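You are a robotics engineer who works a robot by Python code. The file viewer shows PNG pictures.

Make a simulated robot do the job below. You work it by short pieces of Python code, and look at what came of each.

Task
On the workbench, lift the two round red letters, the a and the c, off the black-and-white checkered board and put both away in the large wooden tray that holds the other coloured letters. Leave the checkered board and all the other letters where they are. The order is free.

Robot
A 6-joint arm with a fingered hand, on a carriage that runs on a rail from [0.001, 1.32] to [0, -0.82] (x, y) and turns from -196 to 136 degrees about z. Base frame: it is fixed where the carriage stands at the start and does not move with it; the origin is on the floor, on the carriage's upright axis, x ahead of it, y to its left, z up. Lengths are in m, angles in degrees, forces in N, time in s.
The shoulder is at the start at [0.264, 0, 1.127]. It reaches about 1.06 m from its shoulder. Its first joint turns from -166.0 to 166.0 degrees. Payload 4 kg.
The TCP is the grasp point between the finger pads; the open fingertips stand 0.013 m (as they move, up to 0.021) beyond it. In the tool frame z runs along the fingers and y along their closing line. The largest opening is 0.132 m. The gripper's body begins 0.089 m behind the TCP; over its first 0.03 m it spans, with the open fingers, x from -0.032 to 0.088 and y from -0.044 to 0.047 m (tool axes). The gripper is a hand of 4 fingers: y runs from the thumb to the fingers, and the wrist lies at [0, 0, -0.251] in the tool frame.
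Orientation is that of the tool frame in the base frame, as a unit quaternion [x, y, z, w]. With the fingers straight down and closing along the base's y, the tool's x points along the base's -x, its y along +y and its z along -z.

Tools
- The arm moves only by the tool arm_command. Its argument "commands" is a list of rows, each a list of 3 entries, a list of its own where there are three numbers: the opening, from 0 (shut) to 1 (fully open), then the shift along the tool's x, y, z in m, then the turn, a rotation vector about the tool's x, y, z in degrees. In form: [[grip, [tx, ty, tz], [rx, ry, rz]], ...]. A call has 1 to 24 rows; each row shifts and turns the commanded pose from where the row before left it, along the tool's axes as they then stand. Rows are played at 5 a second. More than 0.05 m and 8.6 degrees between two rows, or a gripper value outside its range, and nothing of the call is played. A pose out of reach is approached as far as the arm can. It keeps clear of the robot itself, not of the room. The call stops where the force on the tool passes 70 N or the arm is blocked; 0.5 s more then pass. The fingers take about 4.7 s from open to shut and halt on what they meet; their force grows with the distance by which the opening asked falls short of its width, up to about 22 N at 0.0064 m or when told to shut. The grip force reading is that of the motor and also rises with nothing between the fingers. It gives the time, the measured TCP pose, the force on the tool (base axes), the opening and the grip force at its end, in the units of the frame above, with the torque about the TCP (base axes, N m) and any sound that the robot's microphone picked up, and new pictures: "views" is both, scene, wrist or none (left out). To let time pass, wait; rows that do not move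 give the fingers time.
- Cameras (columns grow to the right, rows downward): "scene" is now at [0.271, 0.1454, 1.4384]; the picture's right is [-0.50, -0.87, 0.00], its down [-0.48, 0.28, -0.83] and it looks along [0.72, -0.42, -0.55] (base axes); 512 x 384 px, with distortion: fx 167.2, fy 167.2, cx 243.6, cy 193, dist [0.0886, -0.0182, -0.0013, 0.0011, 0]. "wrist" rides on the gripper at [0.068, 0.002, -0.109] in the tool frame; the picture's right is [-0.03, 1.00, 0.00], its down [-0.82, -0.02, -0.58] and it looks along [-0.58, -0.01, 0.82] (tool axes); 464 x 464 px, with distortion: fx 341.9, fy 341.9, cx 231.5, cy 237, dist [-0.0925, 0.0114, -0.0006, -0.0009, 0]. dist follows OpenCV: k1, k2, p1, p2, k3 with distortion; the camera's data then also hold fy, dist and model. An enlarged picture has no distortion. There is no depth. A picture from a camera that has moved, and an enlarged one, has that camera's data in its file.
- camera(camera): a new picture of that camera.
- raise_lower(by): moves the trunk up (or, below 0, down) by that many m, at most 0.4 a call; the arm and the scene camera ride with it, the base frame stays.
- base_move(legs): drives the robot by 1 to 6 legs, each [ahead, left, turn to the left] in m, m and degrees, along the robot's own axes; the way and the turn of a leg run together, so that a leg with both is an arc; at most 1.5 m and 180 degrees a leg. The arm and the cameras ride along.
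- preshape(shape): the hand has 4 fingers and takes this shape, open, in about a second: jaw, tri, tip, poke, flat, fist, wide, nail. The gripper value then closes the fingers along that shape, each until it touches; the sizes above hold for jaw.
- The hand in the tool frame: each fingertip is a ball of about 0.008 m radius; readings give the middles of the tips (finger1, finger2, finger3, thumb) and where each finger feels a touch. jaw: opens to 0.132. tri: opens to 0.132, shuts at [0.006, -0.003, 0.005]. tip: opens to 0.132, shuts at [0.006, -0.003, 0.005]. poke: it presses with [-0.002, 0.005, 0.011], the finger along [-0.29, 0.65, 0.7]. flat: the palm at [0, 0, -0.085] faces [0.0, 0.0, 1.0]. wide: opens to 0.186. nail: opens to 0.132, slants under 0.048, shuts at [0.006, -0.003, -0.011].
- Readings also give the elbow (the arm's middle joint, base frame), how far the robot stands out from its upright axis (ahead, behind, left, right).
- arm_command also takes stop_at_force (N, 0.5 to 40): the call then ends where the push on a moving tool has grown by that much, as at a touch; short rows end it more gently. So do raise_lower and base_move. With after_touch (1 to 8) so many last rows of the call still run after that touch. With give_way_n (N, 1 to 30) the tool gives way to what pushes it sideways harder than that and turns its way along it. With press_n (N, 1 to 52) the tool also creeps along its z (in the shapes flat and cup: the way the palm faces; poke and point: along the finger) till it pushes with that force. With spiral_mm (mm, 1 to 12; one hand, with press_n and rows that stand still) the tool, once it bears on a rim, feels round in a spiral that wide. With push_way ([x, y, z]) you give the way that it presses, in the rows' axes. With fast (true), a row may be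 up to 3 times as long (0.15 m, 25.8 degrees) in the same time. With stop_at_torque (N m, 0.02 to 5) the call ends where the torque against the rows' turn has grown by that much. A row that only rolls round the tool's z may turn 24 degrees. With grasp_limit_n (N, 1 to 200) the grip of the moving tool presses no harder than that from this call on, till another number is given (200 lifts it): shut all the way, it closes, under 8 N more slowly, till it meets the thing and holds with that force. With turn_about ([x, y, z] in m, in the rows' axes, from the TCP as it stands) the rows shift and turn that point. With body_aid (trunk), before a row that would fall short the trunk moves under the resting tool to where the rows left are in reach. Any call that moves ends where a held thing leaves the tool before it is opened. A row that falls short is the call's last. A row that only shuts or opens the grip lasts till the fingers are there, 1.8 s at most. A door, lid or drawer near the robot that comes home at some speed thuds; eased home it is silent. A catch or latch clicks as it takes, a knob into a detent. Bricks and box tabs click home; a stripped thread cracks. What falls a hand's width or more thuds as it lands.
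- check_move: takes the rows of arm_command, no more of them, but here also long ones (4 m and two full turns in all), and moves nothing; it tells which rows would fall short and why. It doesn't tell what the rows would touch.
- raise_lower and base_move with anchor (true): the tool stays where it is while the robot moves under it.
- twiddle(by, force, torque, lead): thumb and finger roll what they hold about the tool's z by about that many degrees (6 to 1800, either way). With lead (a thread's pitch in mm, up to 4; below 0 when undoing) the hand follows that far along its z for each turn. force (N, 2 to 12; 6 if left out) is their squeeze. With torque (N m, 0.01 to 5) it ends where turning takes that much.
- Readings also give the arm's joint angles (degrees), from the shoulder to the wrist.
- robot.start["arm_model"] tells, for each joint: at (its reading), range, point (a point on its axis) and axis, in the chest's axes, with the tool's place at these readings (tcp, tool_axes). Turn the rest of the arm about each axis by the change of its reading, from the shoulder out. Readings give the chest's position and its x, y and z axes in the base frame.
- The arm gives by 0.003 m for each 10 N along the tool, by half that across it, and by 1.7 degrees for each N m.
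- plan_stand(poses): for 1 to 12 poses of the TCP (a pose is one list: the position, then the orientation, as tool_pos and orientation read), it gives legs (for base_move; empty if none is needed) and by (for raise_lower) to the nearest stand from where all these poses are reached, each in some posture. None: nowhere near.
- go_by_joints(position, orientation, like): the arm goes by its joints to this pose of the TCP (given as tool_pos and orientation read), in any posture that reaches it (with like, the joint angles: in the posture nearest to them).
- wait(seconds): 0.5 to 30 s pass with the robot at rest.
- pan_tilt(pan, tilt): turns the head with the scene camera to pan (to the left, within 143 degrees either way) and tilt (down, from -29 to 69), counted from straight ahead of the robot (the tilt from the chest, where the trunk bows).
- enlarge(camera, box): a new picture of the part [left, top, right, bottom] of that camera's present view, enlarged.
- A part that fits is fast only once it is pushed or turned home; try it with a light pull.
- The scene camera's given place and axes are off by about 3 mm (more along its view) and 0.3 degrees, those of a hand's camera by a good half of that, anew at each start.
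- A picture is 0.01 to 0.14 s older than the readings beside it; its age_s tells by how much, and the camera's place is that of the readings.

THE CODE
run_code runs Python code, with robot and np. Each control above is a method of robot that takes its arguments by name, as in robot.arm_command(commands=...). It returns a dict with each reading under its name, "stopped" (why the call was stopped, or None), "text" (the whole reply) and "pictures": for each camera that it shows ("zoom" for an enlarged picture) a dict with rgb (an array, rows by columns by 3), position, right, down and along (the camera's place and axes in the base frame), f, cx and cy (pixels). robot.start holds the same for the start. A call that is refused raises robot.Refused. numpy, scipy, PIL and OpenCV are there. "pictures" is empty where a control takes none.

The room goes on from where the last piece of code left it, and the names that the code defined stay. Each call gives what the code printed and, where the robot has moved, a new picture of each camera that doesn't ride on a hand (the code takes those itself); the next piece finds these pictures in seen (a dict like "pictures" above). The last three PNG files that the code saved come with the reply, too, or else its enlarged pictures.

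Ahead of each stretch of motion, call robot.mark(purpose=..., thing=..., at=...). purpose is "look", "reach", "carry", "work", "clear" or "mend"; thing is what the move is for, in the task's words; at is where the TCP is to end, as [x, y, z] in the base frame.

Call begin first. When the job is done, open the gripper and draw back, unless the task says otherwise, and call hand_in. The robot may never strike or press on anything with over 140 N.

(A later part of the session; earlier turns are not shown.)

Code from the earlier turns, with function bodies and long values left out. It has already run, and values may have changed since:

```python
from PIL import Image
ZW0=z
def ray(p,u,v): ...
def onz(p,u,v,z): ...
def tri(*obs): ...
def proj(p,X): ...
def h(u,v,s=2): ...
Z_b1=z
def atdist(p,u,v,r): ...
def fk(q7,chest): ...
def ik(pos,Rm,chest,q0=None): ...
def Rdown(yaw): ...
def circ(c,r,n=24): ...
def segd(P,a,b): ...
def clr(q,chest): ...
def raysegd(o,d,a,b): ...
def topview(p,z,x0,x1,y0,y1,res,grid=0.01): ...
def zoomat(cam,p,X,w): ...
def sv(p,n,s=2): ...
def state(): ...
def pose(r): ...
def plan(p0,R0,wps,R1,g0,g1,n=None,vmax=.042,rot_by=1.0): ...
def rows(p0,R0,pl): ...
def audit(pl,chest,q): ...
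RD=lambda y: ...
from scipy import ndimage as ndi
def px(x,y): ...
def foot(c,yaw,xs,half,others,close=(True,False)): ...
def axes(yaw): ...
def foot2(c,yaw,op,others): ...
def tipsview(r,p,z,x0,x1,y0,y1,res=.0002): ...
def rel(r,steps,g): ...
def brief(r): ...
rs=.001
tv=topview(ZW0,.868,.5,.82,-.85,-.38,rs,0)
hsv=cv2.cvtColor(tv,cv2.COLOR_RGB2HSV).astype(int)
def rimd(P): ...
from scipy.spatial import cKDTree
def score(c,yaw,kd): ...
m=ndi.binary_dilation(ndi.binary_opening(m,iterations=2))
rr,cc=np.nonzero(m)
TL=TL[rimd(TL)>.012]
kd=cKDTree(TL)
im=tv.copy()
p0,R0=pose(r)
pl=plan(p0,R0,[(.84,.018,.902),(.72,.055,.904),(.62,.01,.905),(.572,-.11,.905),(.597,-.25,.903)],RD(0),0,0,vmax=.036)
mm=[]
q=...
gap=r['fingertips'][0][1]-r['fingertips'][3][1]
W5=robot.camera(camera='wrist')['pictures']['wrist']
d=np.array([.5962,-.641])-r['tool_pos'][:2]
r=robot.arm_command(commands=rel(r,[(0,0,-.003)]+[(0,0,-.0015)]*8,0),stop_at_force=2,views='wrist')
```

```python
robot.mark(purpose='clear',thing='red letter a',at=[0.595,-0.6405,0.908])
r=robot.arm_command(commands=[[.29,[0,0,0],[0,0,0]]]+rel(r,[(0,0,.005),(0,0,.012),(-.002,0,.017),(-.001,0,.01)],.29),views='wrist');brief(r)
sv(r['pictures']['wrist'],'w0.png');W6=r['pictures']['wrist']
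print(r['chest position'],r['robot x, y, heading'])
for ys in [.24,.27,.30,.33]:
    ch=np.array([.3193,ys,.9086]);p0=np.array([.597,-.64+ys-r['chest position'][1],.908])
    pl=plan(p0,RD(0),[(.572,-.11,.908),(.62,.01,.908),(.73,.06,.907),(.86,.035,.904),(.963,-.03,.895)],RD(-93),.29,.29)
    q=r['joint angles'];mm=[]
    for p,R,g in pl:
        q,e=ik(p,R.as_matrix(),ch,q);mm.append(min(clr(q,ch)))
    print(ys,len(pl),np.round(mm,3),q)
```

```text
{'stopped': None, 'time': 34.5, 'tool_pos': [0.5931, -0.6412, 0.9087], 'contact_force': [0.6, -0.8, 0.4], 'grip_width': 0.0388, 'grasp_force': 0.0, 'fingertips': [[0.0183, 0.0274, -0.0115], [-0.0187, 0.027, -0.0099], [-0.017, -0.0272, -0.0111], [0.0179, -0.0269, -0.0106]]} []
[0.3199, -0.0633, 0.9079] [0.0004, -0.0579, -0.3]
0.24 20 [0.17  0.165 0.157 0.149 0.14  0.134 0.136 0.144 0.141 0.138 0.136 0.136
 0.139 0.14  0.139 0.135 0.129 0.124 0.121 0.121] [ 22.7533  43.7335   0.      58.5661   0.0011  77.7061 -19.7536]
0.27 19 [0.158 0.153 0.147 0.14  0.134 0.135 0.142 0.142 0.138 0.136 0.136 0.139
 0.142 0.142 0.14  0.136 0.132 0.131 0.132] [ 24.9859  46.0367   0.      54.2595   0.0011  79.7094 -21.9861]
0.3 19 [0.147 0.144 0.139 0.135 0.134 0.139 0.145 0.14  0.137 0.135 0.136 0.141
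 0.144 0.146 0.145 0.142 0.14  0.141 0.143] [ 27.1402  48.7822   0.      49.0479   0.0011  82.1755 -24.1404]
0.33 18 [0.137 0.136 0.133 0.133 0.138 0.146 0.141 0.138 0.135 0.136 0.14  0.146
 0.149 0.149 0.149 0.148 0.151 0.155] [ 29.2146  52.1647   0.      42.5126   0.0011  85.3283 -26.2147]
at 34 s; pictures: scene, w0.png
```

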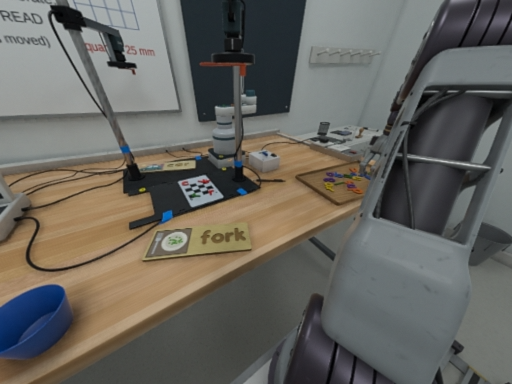

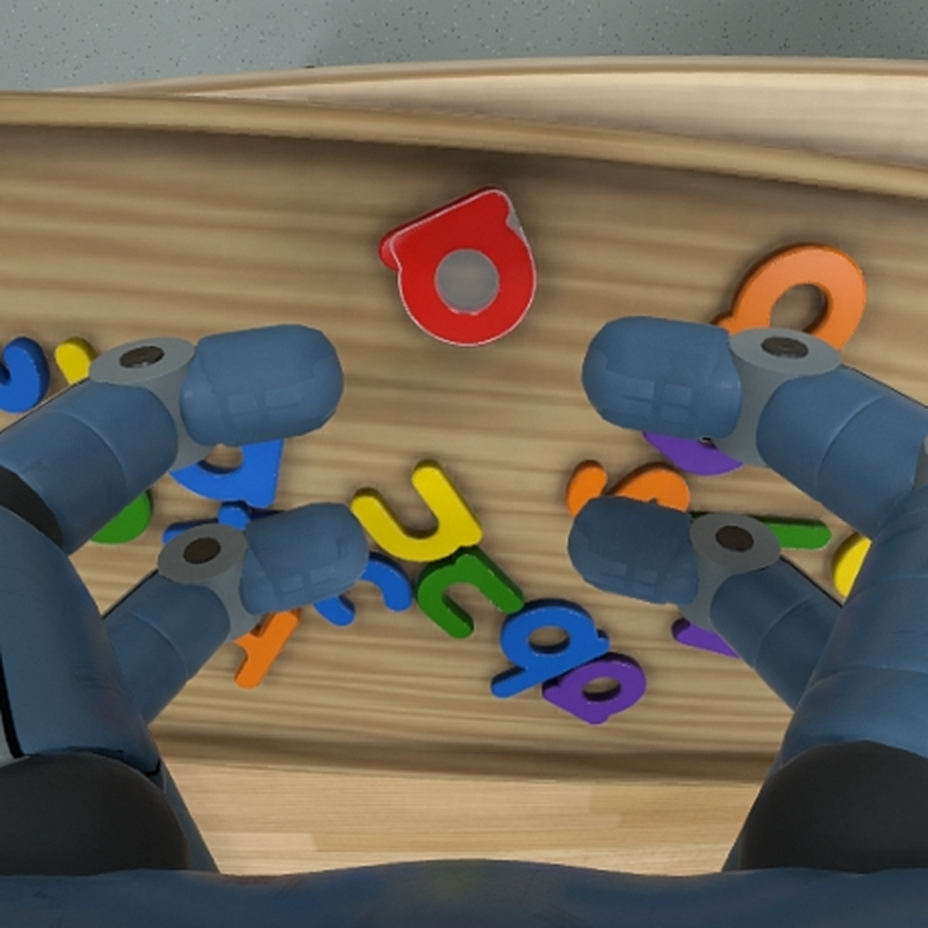

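```python
ex,ey=axes(-93);G=np.array([.963,-.0125])-.018*ex
robot.mark(purpose='reach',thing='red letter c',at=[G[0],G[1],0.872])
r=robot.base_move(legs=[[0,0.315,0]]);brief(r)
assert r['stopped'] is None
p0,R0=pose(r)
pl=plan(p0,R0,[(.574,-.11,.908),(.62,.005,.908),(.73,.055,.907),(.86,.032,.904),(G[0],G[1],.893)],RD(-93),.29,.29,rot_by=.93)
q=r['joint angles'];mm=[]
for p,R,g in pl:
    q,e=ik(p,R.as_matrix(),np.array(r['chest position']),q);mm.append(min(clr(q,np.array(r['chest position']))))
print(len(pl),min(mm));assert min(mm)>.11
r=robot.arm_command(commands=rows(p0,R0,pl),views='wrist');brief(r);print(r['orientation'])
W7=r['pictures']['wrist'];sv(W7,'w0.png')
ZW7=robot.enlarge(camera='wrist',box=[100,50,370,320])['pictures']['zoom']
Image.fromarray(tipsview(r,ZW7,.8735,.91,1.02,-.085,.03,.00015)).save('z0.png')
```

```text
{'stopped': None, 'time': 36.6, 'tool_pos': [0.5934, -0.3307, 0.9082], 'contact_force': [-0.1, -0.3, -1.6], 'grip_width': 0.0388, 'grasp_force': 0.2, 'fingertips': [[0.0183, 0.0274, -0.0115], [-0.0187, 0.027, -0.0099], [-0.017, -0.0272, -0.0111], [0.0179, -0.0269, -0.0106]]} []
20 0.12317247273976972
{'stopped': None, 'time': 41.2, 'tool_pos': [0.9595, -0.0287, 0.893], 'contact_force': [0.2, 0.2, 0.2], 'grip_width': 0.0388, 'grasp_force': 0.1, 'fingertips': [[0.0183, 0.0274, -0.0115], [-0.0187, 0.027, -0.0099], [-0.017, -0.0272, -0.0111], [0.0179, -0.0269, -0.0106]]} []
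[0.725, 0.689, 0.0, -0.003]
tips [[ 0.9878 -0.0119  0.9045]
 [ 0.9856 -0.0488  0.9027]
 [ 0.9315 -0.0443  0.9041]
 [ 0.9336 -0.0095  0.9038]] mid [ 0.9607 -0.0107  0.9041]
at 41 s; pictures: scene, w0.png, z0.png
```

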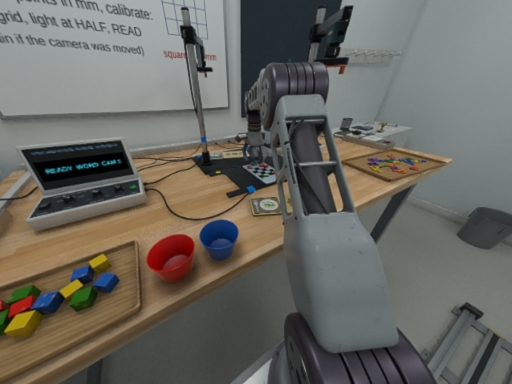

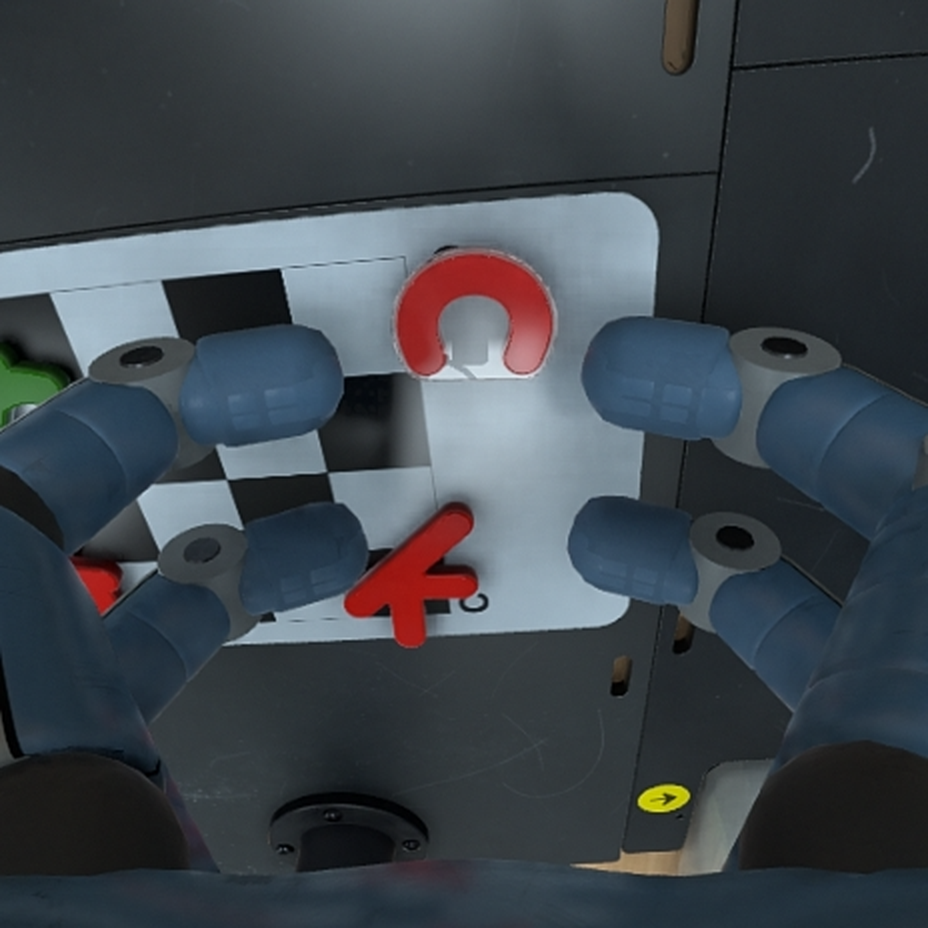

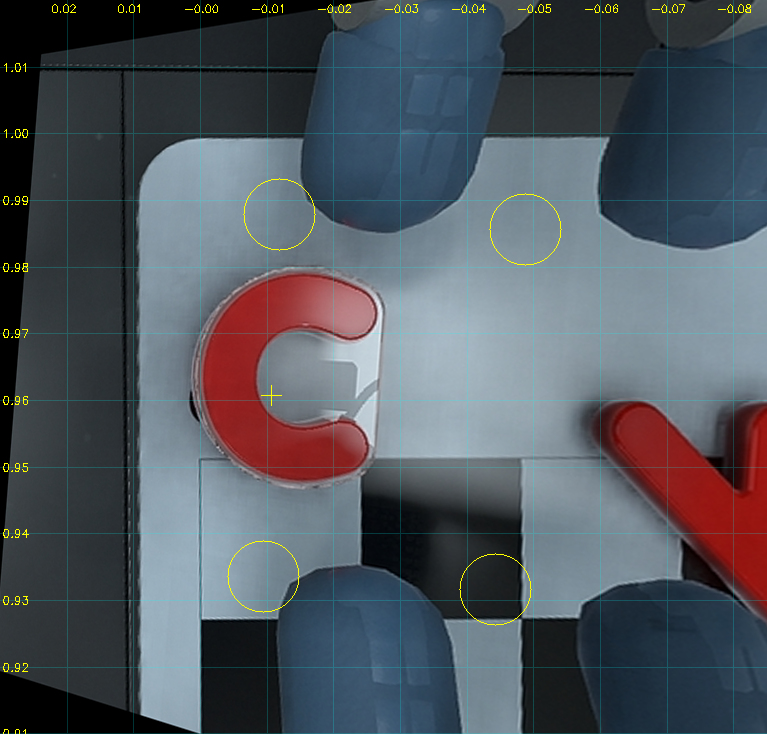

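```python
Gc=np.array([.9623,-.0325])
robot.mark(purpose='reach',thing='red letter c',at=[Gc[0],Gc[1],0.867])
r=robot.arm_command(commands=rel(r,[(.0007,-.0016,-.009),(.0005,-.0012,-.008)],.29));brief(r)
d=Gc-r['tool_pos'][:2];print(d);assert np.linalg.norm(d)<.004
d*=.7;dz=.8695-r['tool_pos'][2]
r=robot.arm_command(commands=rel(r,[(d[0],d[1],dz/2),(0,0,dz/2)],.29),stop_at_force=4);brief(r)
r=robot.arm_command(commands=[[.29,[0,0,0],[0,0,0]]]*4,press_n=3,views='wrist');brief(r)
sv(r['pictures']['wrist'],'w0.png')
ZW8=robot.enlarge(camera='wrist',box=[100,50,370,320])['pictures']['zoom']
Image.fromarray(tipsview(r,ZW8,.8735,.91,1.02,-.085,.03,.00015)).save('z0.png')
```

```text
{'stopped': None, 'time': 42.1, 'tool_pos': [0.9616, -0.0327, 0.8752], 'contact_force': [-0.7, 0.0, 0.3], 'grip_width': 0.0388, 'grasp_force': 0.0, 'fingertips': [[0.0183, 0.0274, -0.0115], [-0.0187, 0.027, -0.0099], [-0.017, -0.0272, -0.0111], [0.0179, -0.0269, -0.0106]]} []
[0.0007 0.0002]
{'stopped': None, 'time': 42.8, 'tool_pos': [0.962, -0.0319, 0.871], 'contact_force': [0.6, 0.4, 0.9], 'grip_width': 0.0388, 'grasp_force': 0.1, 'fingertips': [[0.0183, 0.0274, -0.0115], [-0.0187, 0.027, -0.0099], [-0.017, -0.0272, -0.0111], [0.0179, -0.0269, -0.0106]]} []
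{'stopped': None, 'time': 44.0, 'tool_pos': [0.9631, -0.0316, 0.8683], 'contact_force': [-0.2, -0.4, 1.8], 'grip_width': 0.0393, 'grasp_force': 0.1, 'fingertips': [[0.0183, 0.0274, -0.0115], [-0.0187, 0.027, -0.0099], [-0.017, -0.0272, -0.0111], [0.0179, -0.0269, -0.0106]]} ['mean force: [-0.28, -0.08, 0.37]', 'touch: [[0.0168, 0.0228, -0.0031], [-0.0202, 0.0224, -0.003], [-0.0197, -0.0232, -0.0032], -]']
tips [[ 0.9914 -0.0148  0.8798]
 [ 0.9891 -0.0517  0.8781]
 [ 0.9351 -0.0472  0.8794]
 [ 0.9372 -0.0124  0.879 ]] mid [ 0.9643 -0.0136  0.8794]
at 44 s; pictures: scene, w0.png, z0.png
```

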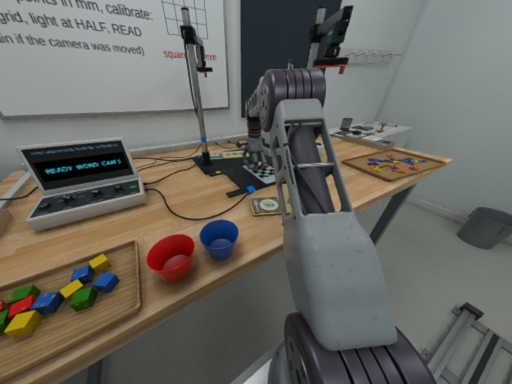

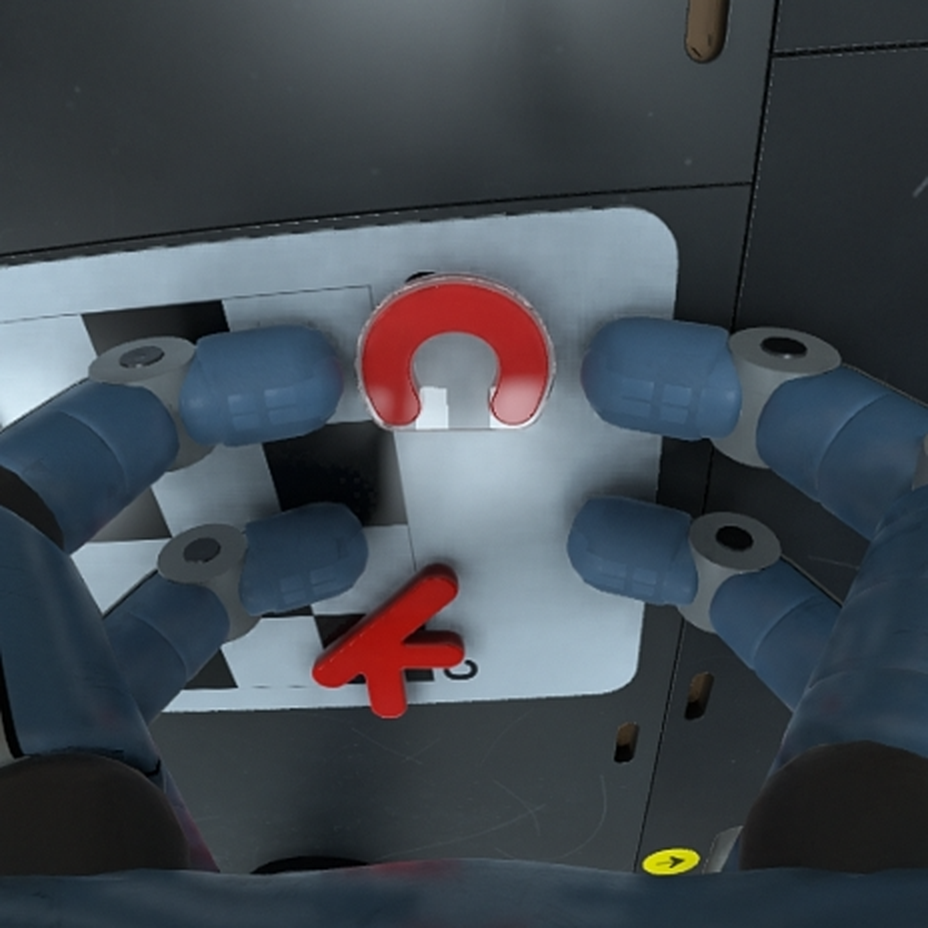

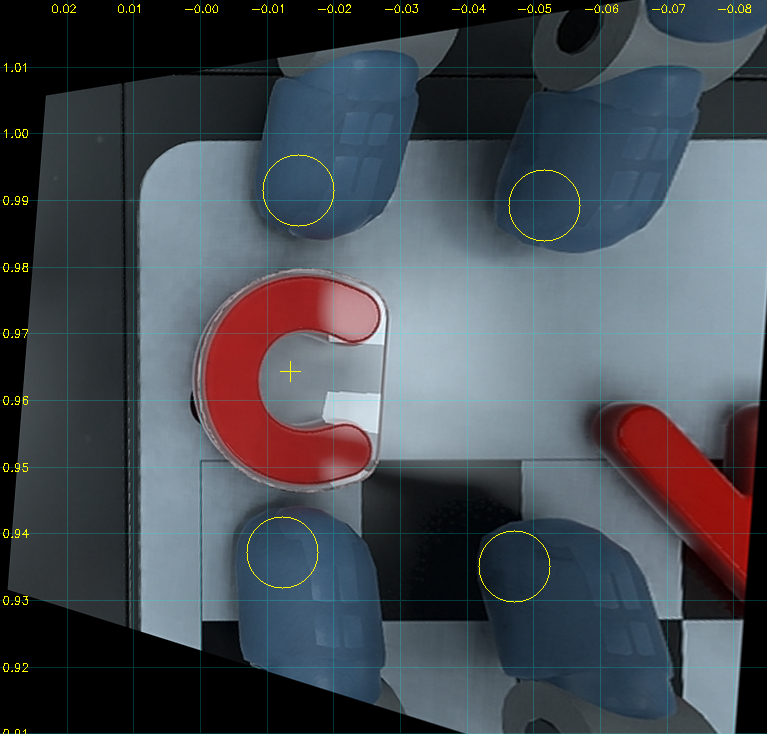

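```python
robot.mark(purpose='reach',thing='red letter c',at=[Gc[0],Gc[1],0.867])
Z=[0,0,0]
r=robot.arm_command(commands=[[.29,Z,Z]]*2+[[0,Z,Z]]*3,press_n=3,grasp_limit_n=5,views='wrist');brief(r)
sv(r['pictures']['wrist'],'w0.png')
```

```text
{'stopped': None, 'time': 46.8, 'tool_pos': [0.9627, -0.0315, 0.8681], 'contact_force': [-0.3, 0.1, 3.5], 'grip_width': 0.0138, 'grasp_force': 4.8, 'fingertips': [[0.0183, 0.0223, -0.0108], [-0.0179, 0.0059, -0.0124], [-0.0181, -0.0062, -0.012], [0.0175, -0.0206, -0.011]]} ['mean force: [0.15, -0.08, 2.89]', 'touch: [[0.019, 0.0169, -0.0075], -, -, [0.0181, -0.0144, -0.0071]]']
at 47 s; pictures: scene, w0.png
```

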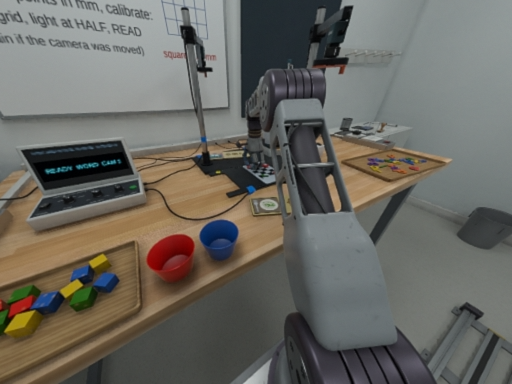

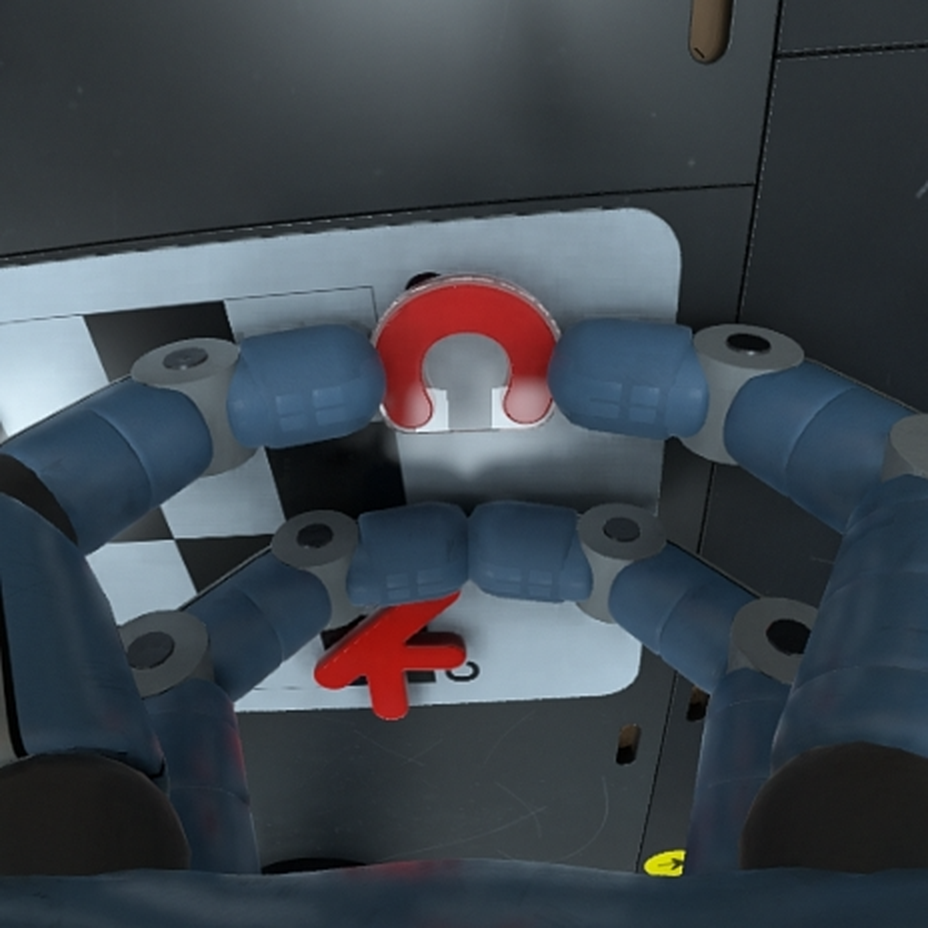

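```python
robot.mark(purpose='carry',thing='red letter c',at=[0.9627,-0.0315,0.899])
r=robot.arm_command(commands=[[0,[0,0,-.008],Z]]*4,views='wrist');brief(r)
sv(r['pictures']['wrist'],'w0.png')
```

```text
{'stopped': None, 'time': 48.1, 'tool_pos': [0.9626, -0.0343, 0.8978], 'contact_force': [-0.6, -0.1, -0.5], 'grip_width': 0.013, 'grasp_force': 5.1, 'fingertips': [[0.0177, 0.0209, -0.0106], [-0.0179, 0.0059, -0.0124], [-0.0181, -0.0062, -0.012], [0.0175, -0.0206, -0.011]]} ['touch: [[0.0177, 0.0161, -0.0045], -, -, [0.0169, -0.0147, -0.0045]]']
at 48 s; pictures: scene, w0.png
```

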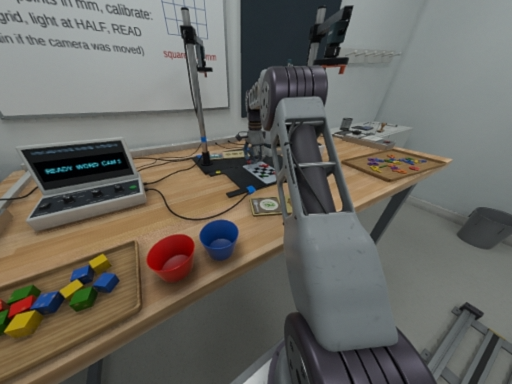

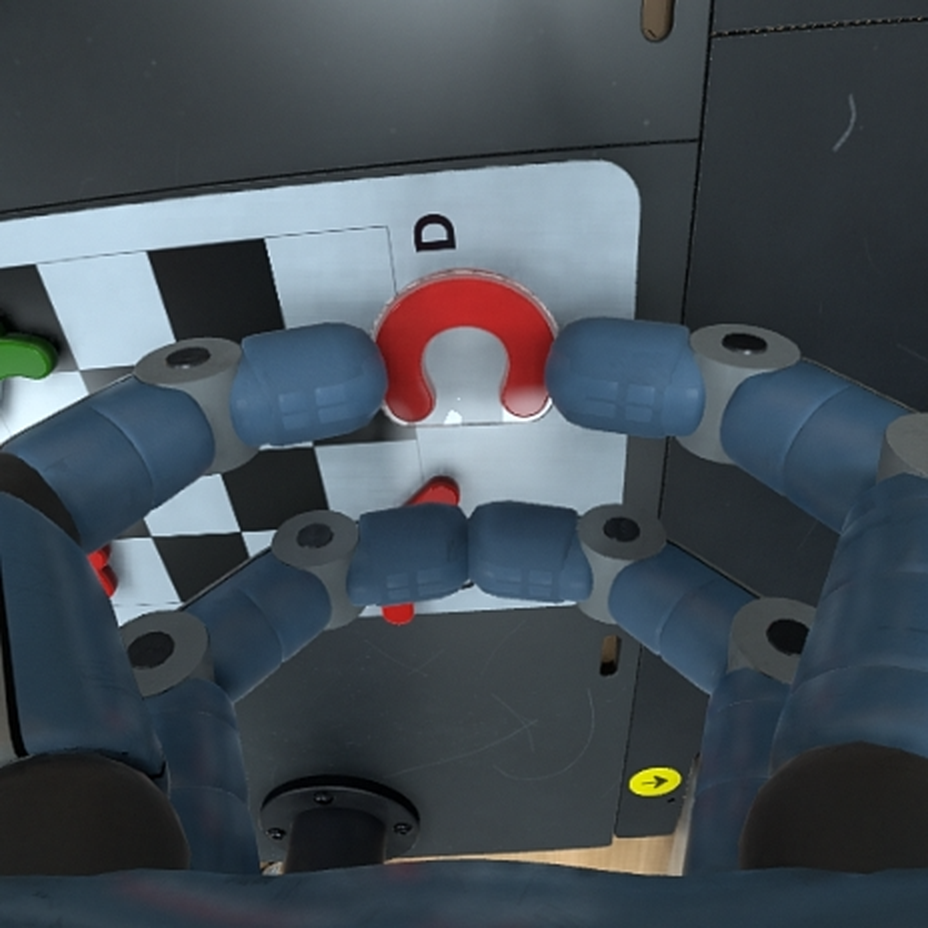

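```python
Pc=np.array([.740,-.509])
robot.mark(purpose='carry',thing='red letter c',at=[Pc[0],Pc[1],0.864])
def safe(pl,r):
    q=r['joint angles'];mm=[]
    for p,R,g in pl:
        q,e=ik(p,R.as_matrix(),np.array(r['chest position']),q);assert e<.001;mm.append(min(clr(q,np.array(r['chest position']))))
    print(len(pl),min(mm));assert min(mm)>.11
def held(r): assert r['stopped'] is None and r['fingertips'][0][1]-r['fingertips'][3][1]>.035
p0,R0=pose(r)
pl=plan(p0,R0,[(.86,.03,.902),(.73,.055,.904),(.62,.005,.905),(.574,-.115,.905),(.61,-.26,.904)],RD(-6),0,0,vmax=.037)
safe(pl,r)
r=robot.arm_command(commands=rows(p0,R0,pl));brief(r);held(r)
r=robot.base_move(legs=[[0,-0.47-r['tool_pos'][1],0]]);brief(r);held(r)
p0,R0=pose(r)
pl=plan(p0,R0,[(.68,-.497,.903),(Pc[0],Pc[1],.893)],RD(-6),0,0,vmax=.034)
safe(pl,r)
r=robot.arm_command(commands=rows(p0,R0,pl),views='wrist');brief(r)
W9=r['pictures']['wrist'];sv(W9,'w0.png')
Image.fromarray(tipsview(r,W9,.869,.65,.81,-.60,-.42,.00025)).save('z0.png')
```

```text
20 0.12030714299659684
{'stopped': None, 'time': 52.6, 'tool_pos': [0.6094, -0.258, 0.9018], 'contact_force': [0.2, 0.5, -0.1], 'grip_width': 0.013, 'grasp_force': 4.9, 'fingertips': [[0.0177, 0.0209, -0.0106], [-0.0179, 0.0059, -0.0124], [-0.0181, -0.0062, -0.012], [0.0179, -0.0199, -0.0097]]} ['touch: [[0.0175, 0.016, -0.0041], -, -, [0.0167, -0.015, -0.0029]]']
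{'stopped': None, 'time': 54.4, 'tool_pos': [0.6105, -0.4662, 0.9022], 'contact_force': [0.1, -0.2, -0.3], 'grip_width': 0.0126, 'grasp_force': 4.9, 'fingertips': [[0.0181, 0.0221, -0.0103], [-0.0179, 0.0059, -0.0124], [-0.0181, -0.0062, -0.012], [0.018, -0.0207, -0.0117]]} ['touch: [[0.0176, 0.0163, -0.0045], -, -, [0.0173, -0.0142, -0.0042]]']
7 0.1896258197018029
{'stopped': None, 'time': 56.1, 'tool_pos': [0.7385, -0.5096, 0.892], 'contact_force': [0.1, 0.0, -0.8], 'grip_width': 0.0125, 'grasp_force': 5.0, 'fingertips': [[0.0181, 0.0221, -0.0103], [-0.0179, 0.0059, -0.0124], [-0.0181, -0.0062, -0.012], [0.018, -0.0207, -0.0117]]} ['touch: [[0.0181, 0.0174, -0.0037], -, -, [0.0167, -0.015, -0.0046]]']
tips [[ 0.7229 -0.4857  0.9022]
 [ 0.7569 -0.5056  0.9044]
 [ 0.7558 -0.5177  0.904 ]
 [ 0.7184 -0.5282  0.9037]] mid [ 0.7206 -0.5069  0.903 ]
at 56 s; pictures: scene, w0.png, z0.png
```

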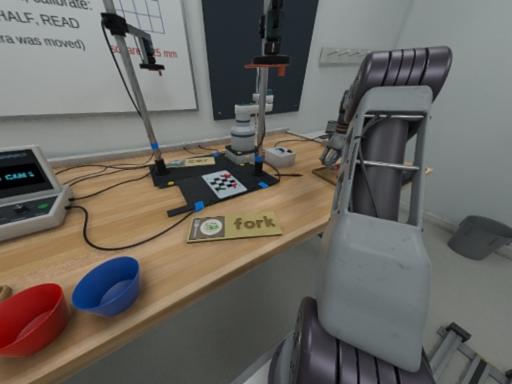

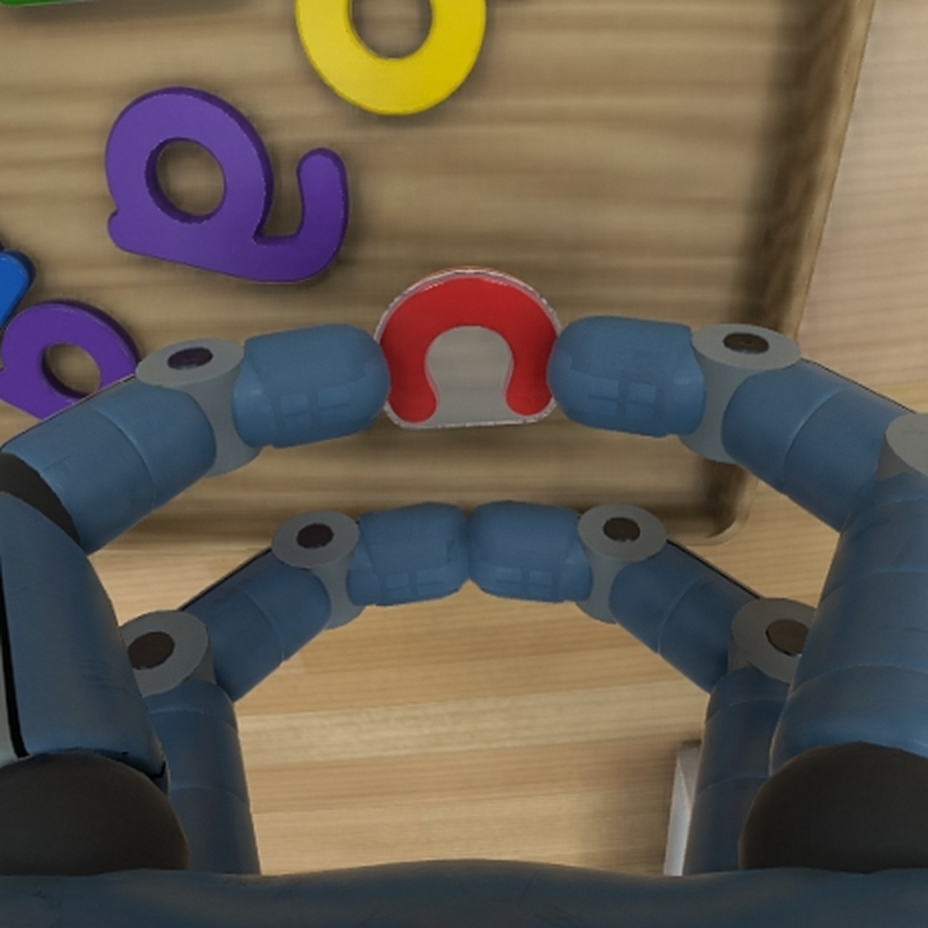

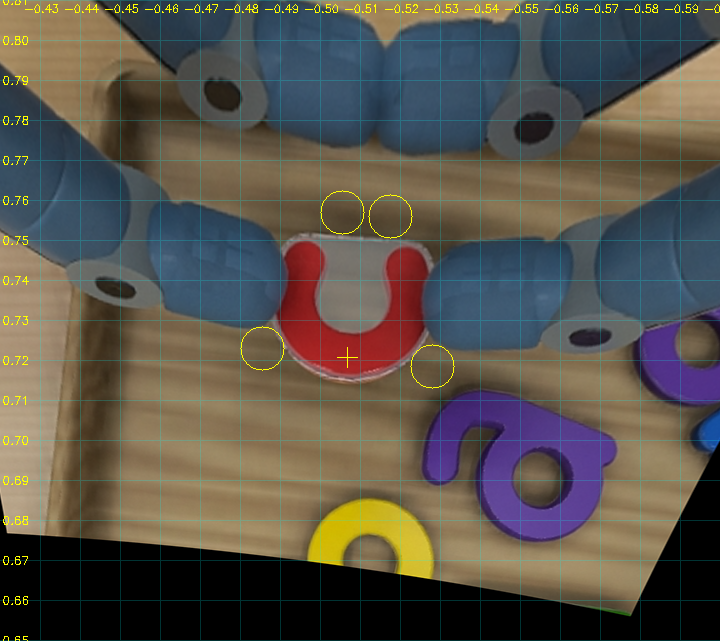

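```python
Pc=np.array([.7415,-.506])
robot.mark(purpose='carry',thing='red letter c',at=[Pc[0],Pc[1],0.864])
r=robot.arm_command(commands=rel(r,[(.0012,.0018,-.012),(.0008,.0012,-.009)],0));brief(r)
d=Pc-r['tool_pos'][:2];print(d);assert np.linalg.norm(d)<.004
r=robot.arm_command(commands=rel(r,[(d[0]*.6,d[1]*.6,-.003)]+[(0,0,-.0015)]*8,0),stop_at_force=2,views='wrist');brief(r)
sv(r['pictures']['wrist'],'w0.png')
```

```text
{'stopped': None, 'time': 56.9, 'tool_pos': [0.7415, -0.5086, 0.8723], 'contact_force': [0.2, 0.2, 0.3], 'grip_width': 0.0125, 'grasp_force': 4.6, 'fingertips': [[0.0181, 0.0221, -0.0103], [-0.0179, 0.0059, -0.0124], [-0.0181, -0.0062, -0.012], [0.018, -0.0207, -0.0117]]} ['touch: [[0.0176, 0.0167, -0.0046], -, -, [0.017, -0.016, -0.0034]]']
[0.     0.0026]
{'stopped': "stopped in row 7: the force on the tool changed by as much as was asked; the commanded pose now lies on the row's line, as far along as the tool got", 'time': 58.9, 'tool_pos': [0.741, -0.5056, 0.8634], 'contact_force': [-0.3, -0.1, 0.5], 'grip_width': 0.0125, 'grasp_force': 4.9, 'fingertips': [[0.0183, 0.0213, -0.0102], [-0.0179, 0.0059, -0.0124], [-0.0181, -0.0062, -0.012], [0.018, -0.0207, -0.0117]]} ['touch: [[0.0178, 0.0169, -0.0038], -, -, [0.017, -0.0165, -0.0046]]']
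at 59 s; pictures: scene, w0.png
```

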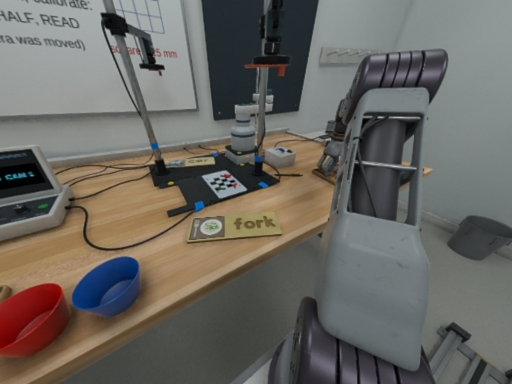

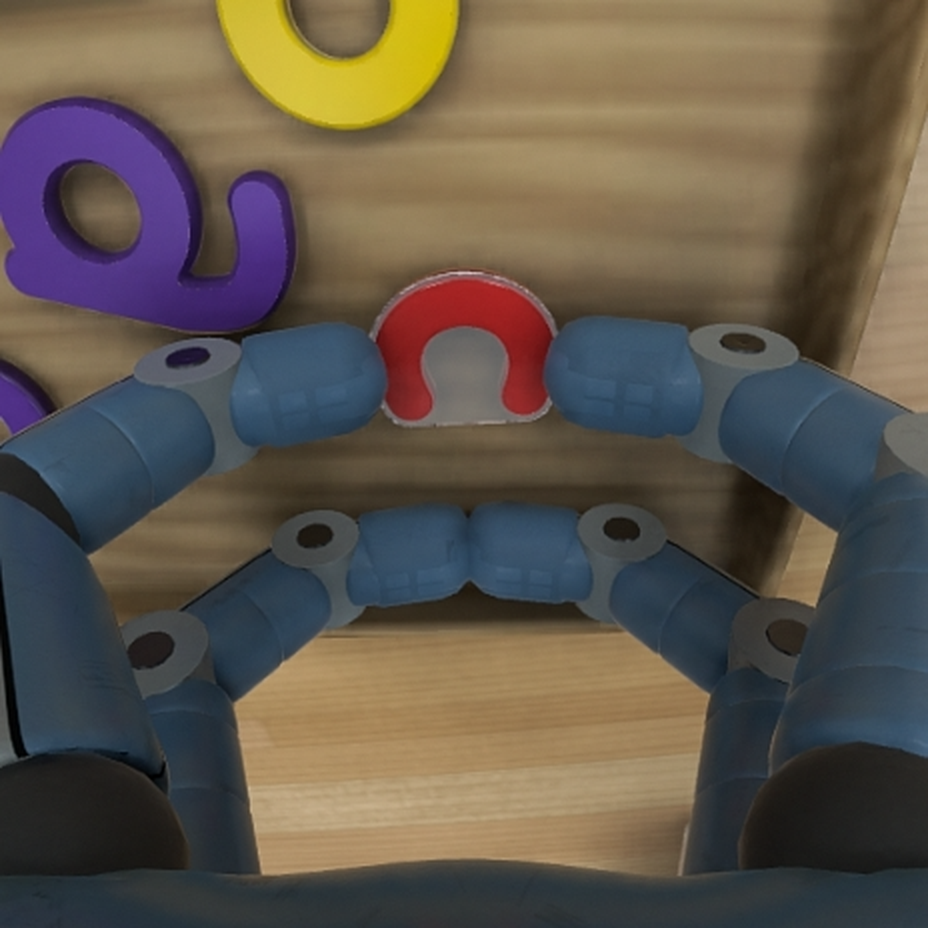

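```python
E=[.56,-.55,1.02]
robot.mark(purpose='clear',thing='red letter c',at=E)
p0,R0=pose(r)
pl=[(p0,R0,.3),(p0+[0,0,.005],R0,.3),(p0+[0,0,.017],R0,.3),(p0+[-.002,0,.036],R0,.3),
    (np.array([.728,-.509,.925]),R0,.45),(np.array([.703,-.515,.952]),R0,.6),(np.array([.668,-.524,.976]),R0,.8),(np.array([.628,-.533,.996]),R0,1),(np.array([.594,-.542,1.01]),R0,1),(np.array([.571,-.547,1.017]),R0,1),(np.array(E),R0,1)]
safe(pl,r)
r=robot.arm_command(commands=rows(p0,R0,pl),views='both');brief(r)
WF=r['pictures']['wrist'];SF=r['pictures']['scene'];sv(WF,'w0.png')
a=topview(ZW0,.868,.5,.82,-.85,-.38,.0006,.02);b=topview(WF,.868,.5,.82,-.85,-.38,.0006,.02)
Image.fromarray(np.vstack([a,b])).save('z0.png')
ZF=zoomat('scene',SF,(.9,-.05,.868),60)
Image.fromarray(np.hstack([topview(Z_b1,.869,.79,1.02,-.13,.03,.0003),topview(ZF,.869,.79,1.02,-.13,.03,.0003)])).save('z1.png')
```

```text
11 0.18759942796791454
{'stopped': None, 'time': 62.8, 'tool_pos': [0.5601, -0.5533, 1.0199], 'contact_force': [-0.7, 0.6, 0.0], 'grip_width': 0.1149, 'grasp_force': 0.2, 'fingertips': [[0.0179, 0.0713, 0.0053], [-0.0187, 0.0677, 0.0053], [-0.0181, -0.068, 0.005], [0.0185, -0.0688, 0.0047]]} []
at 63 s; pictures: scene, w0.png, z0.png, z1.png
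```

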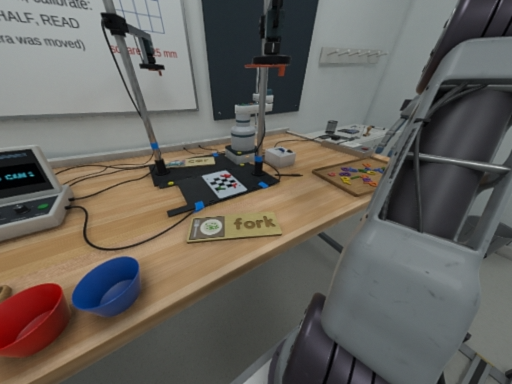

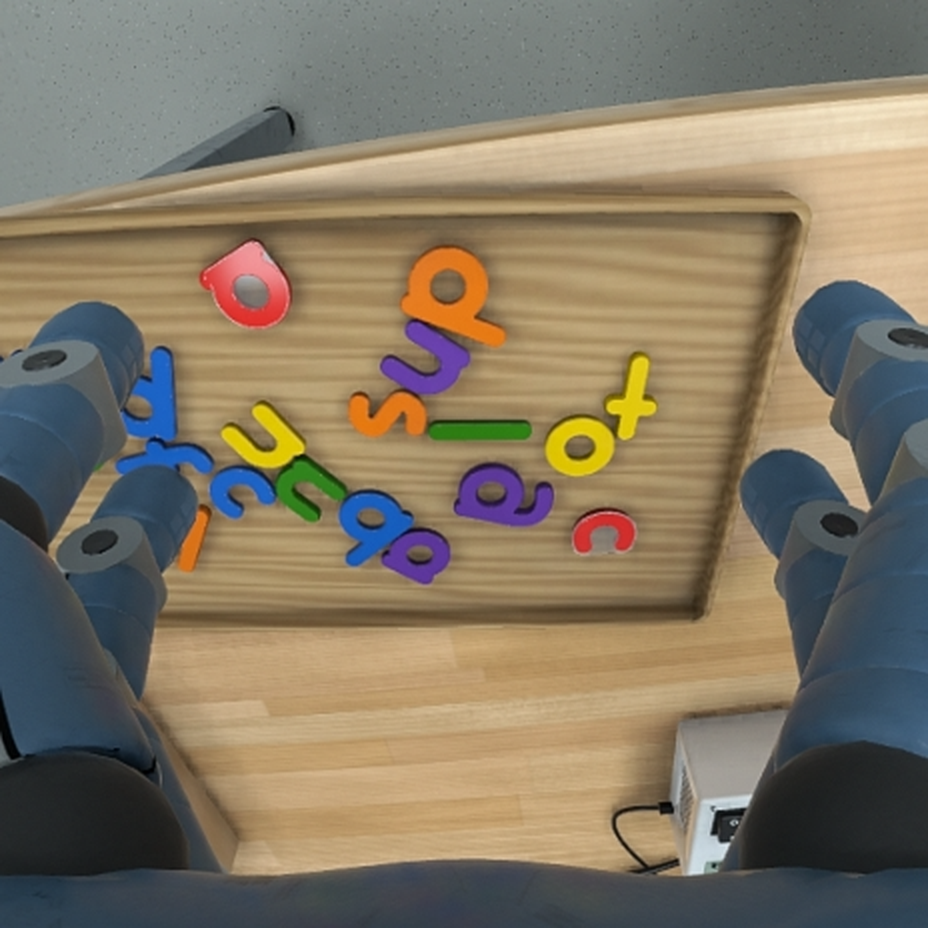

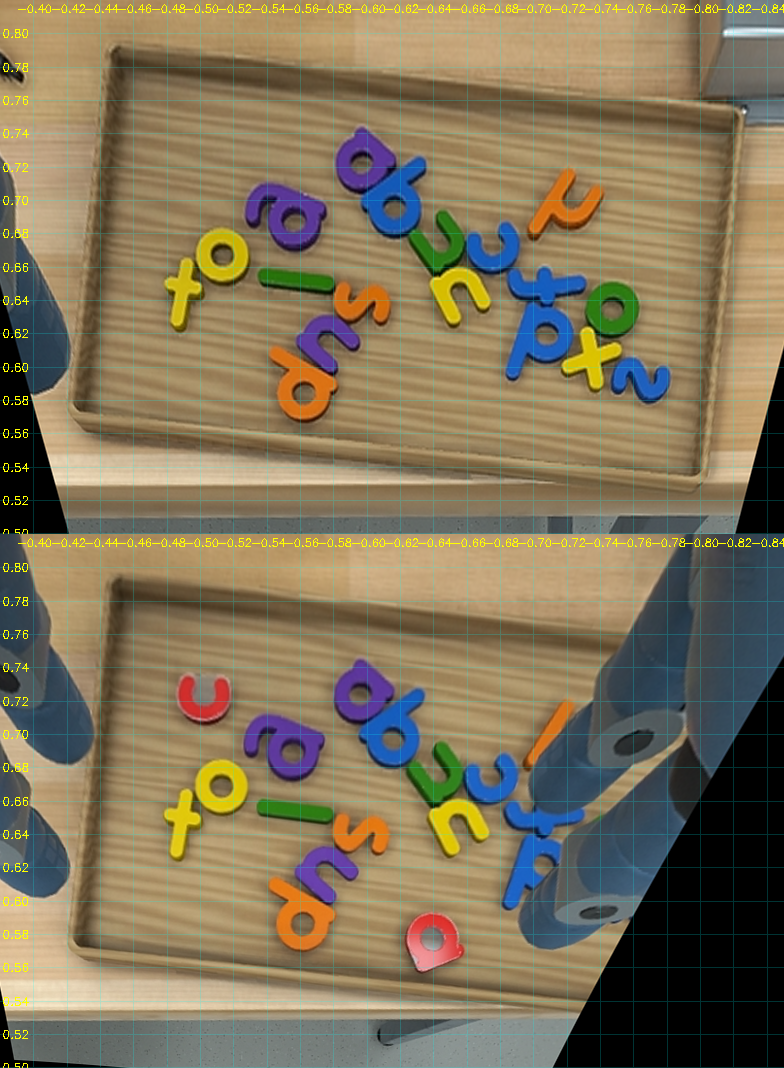

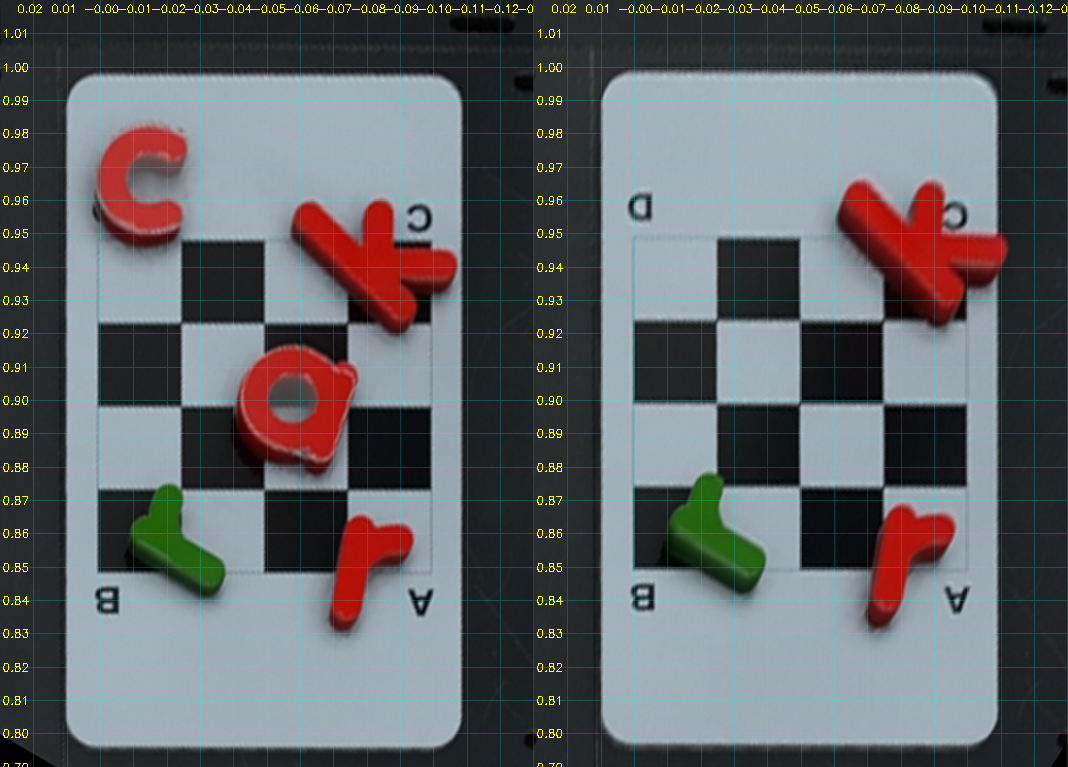

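Request:
hand_in()

```text
Handed in.
```

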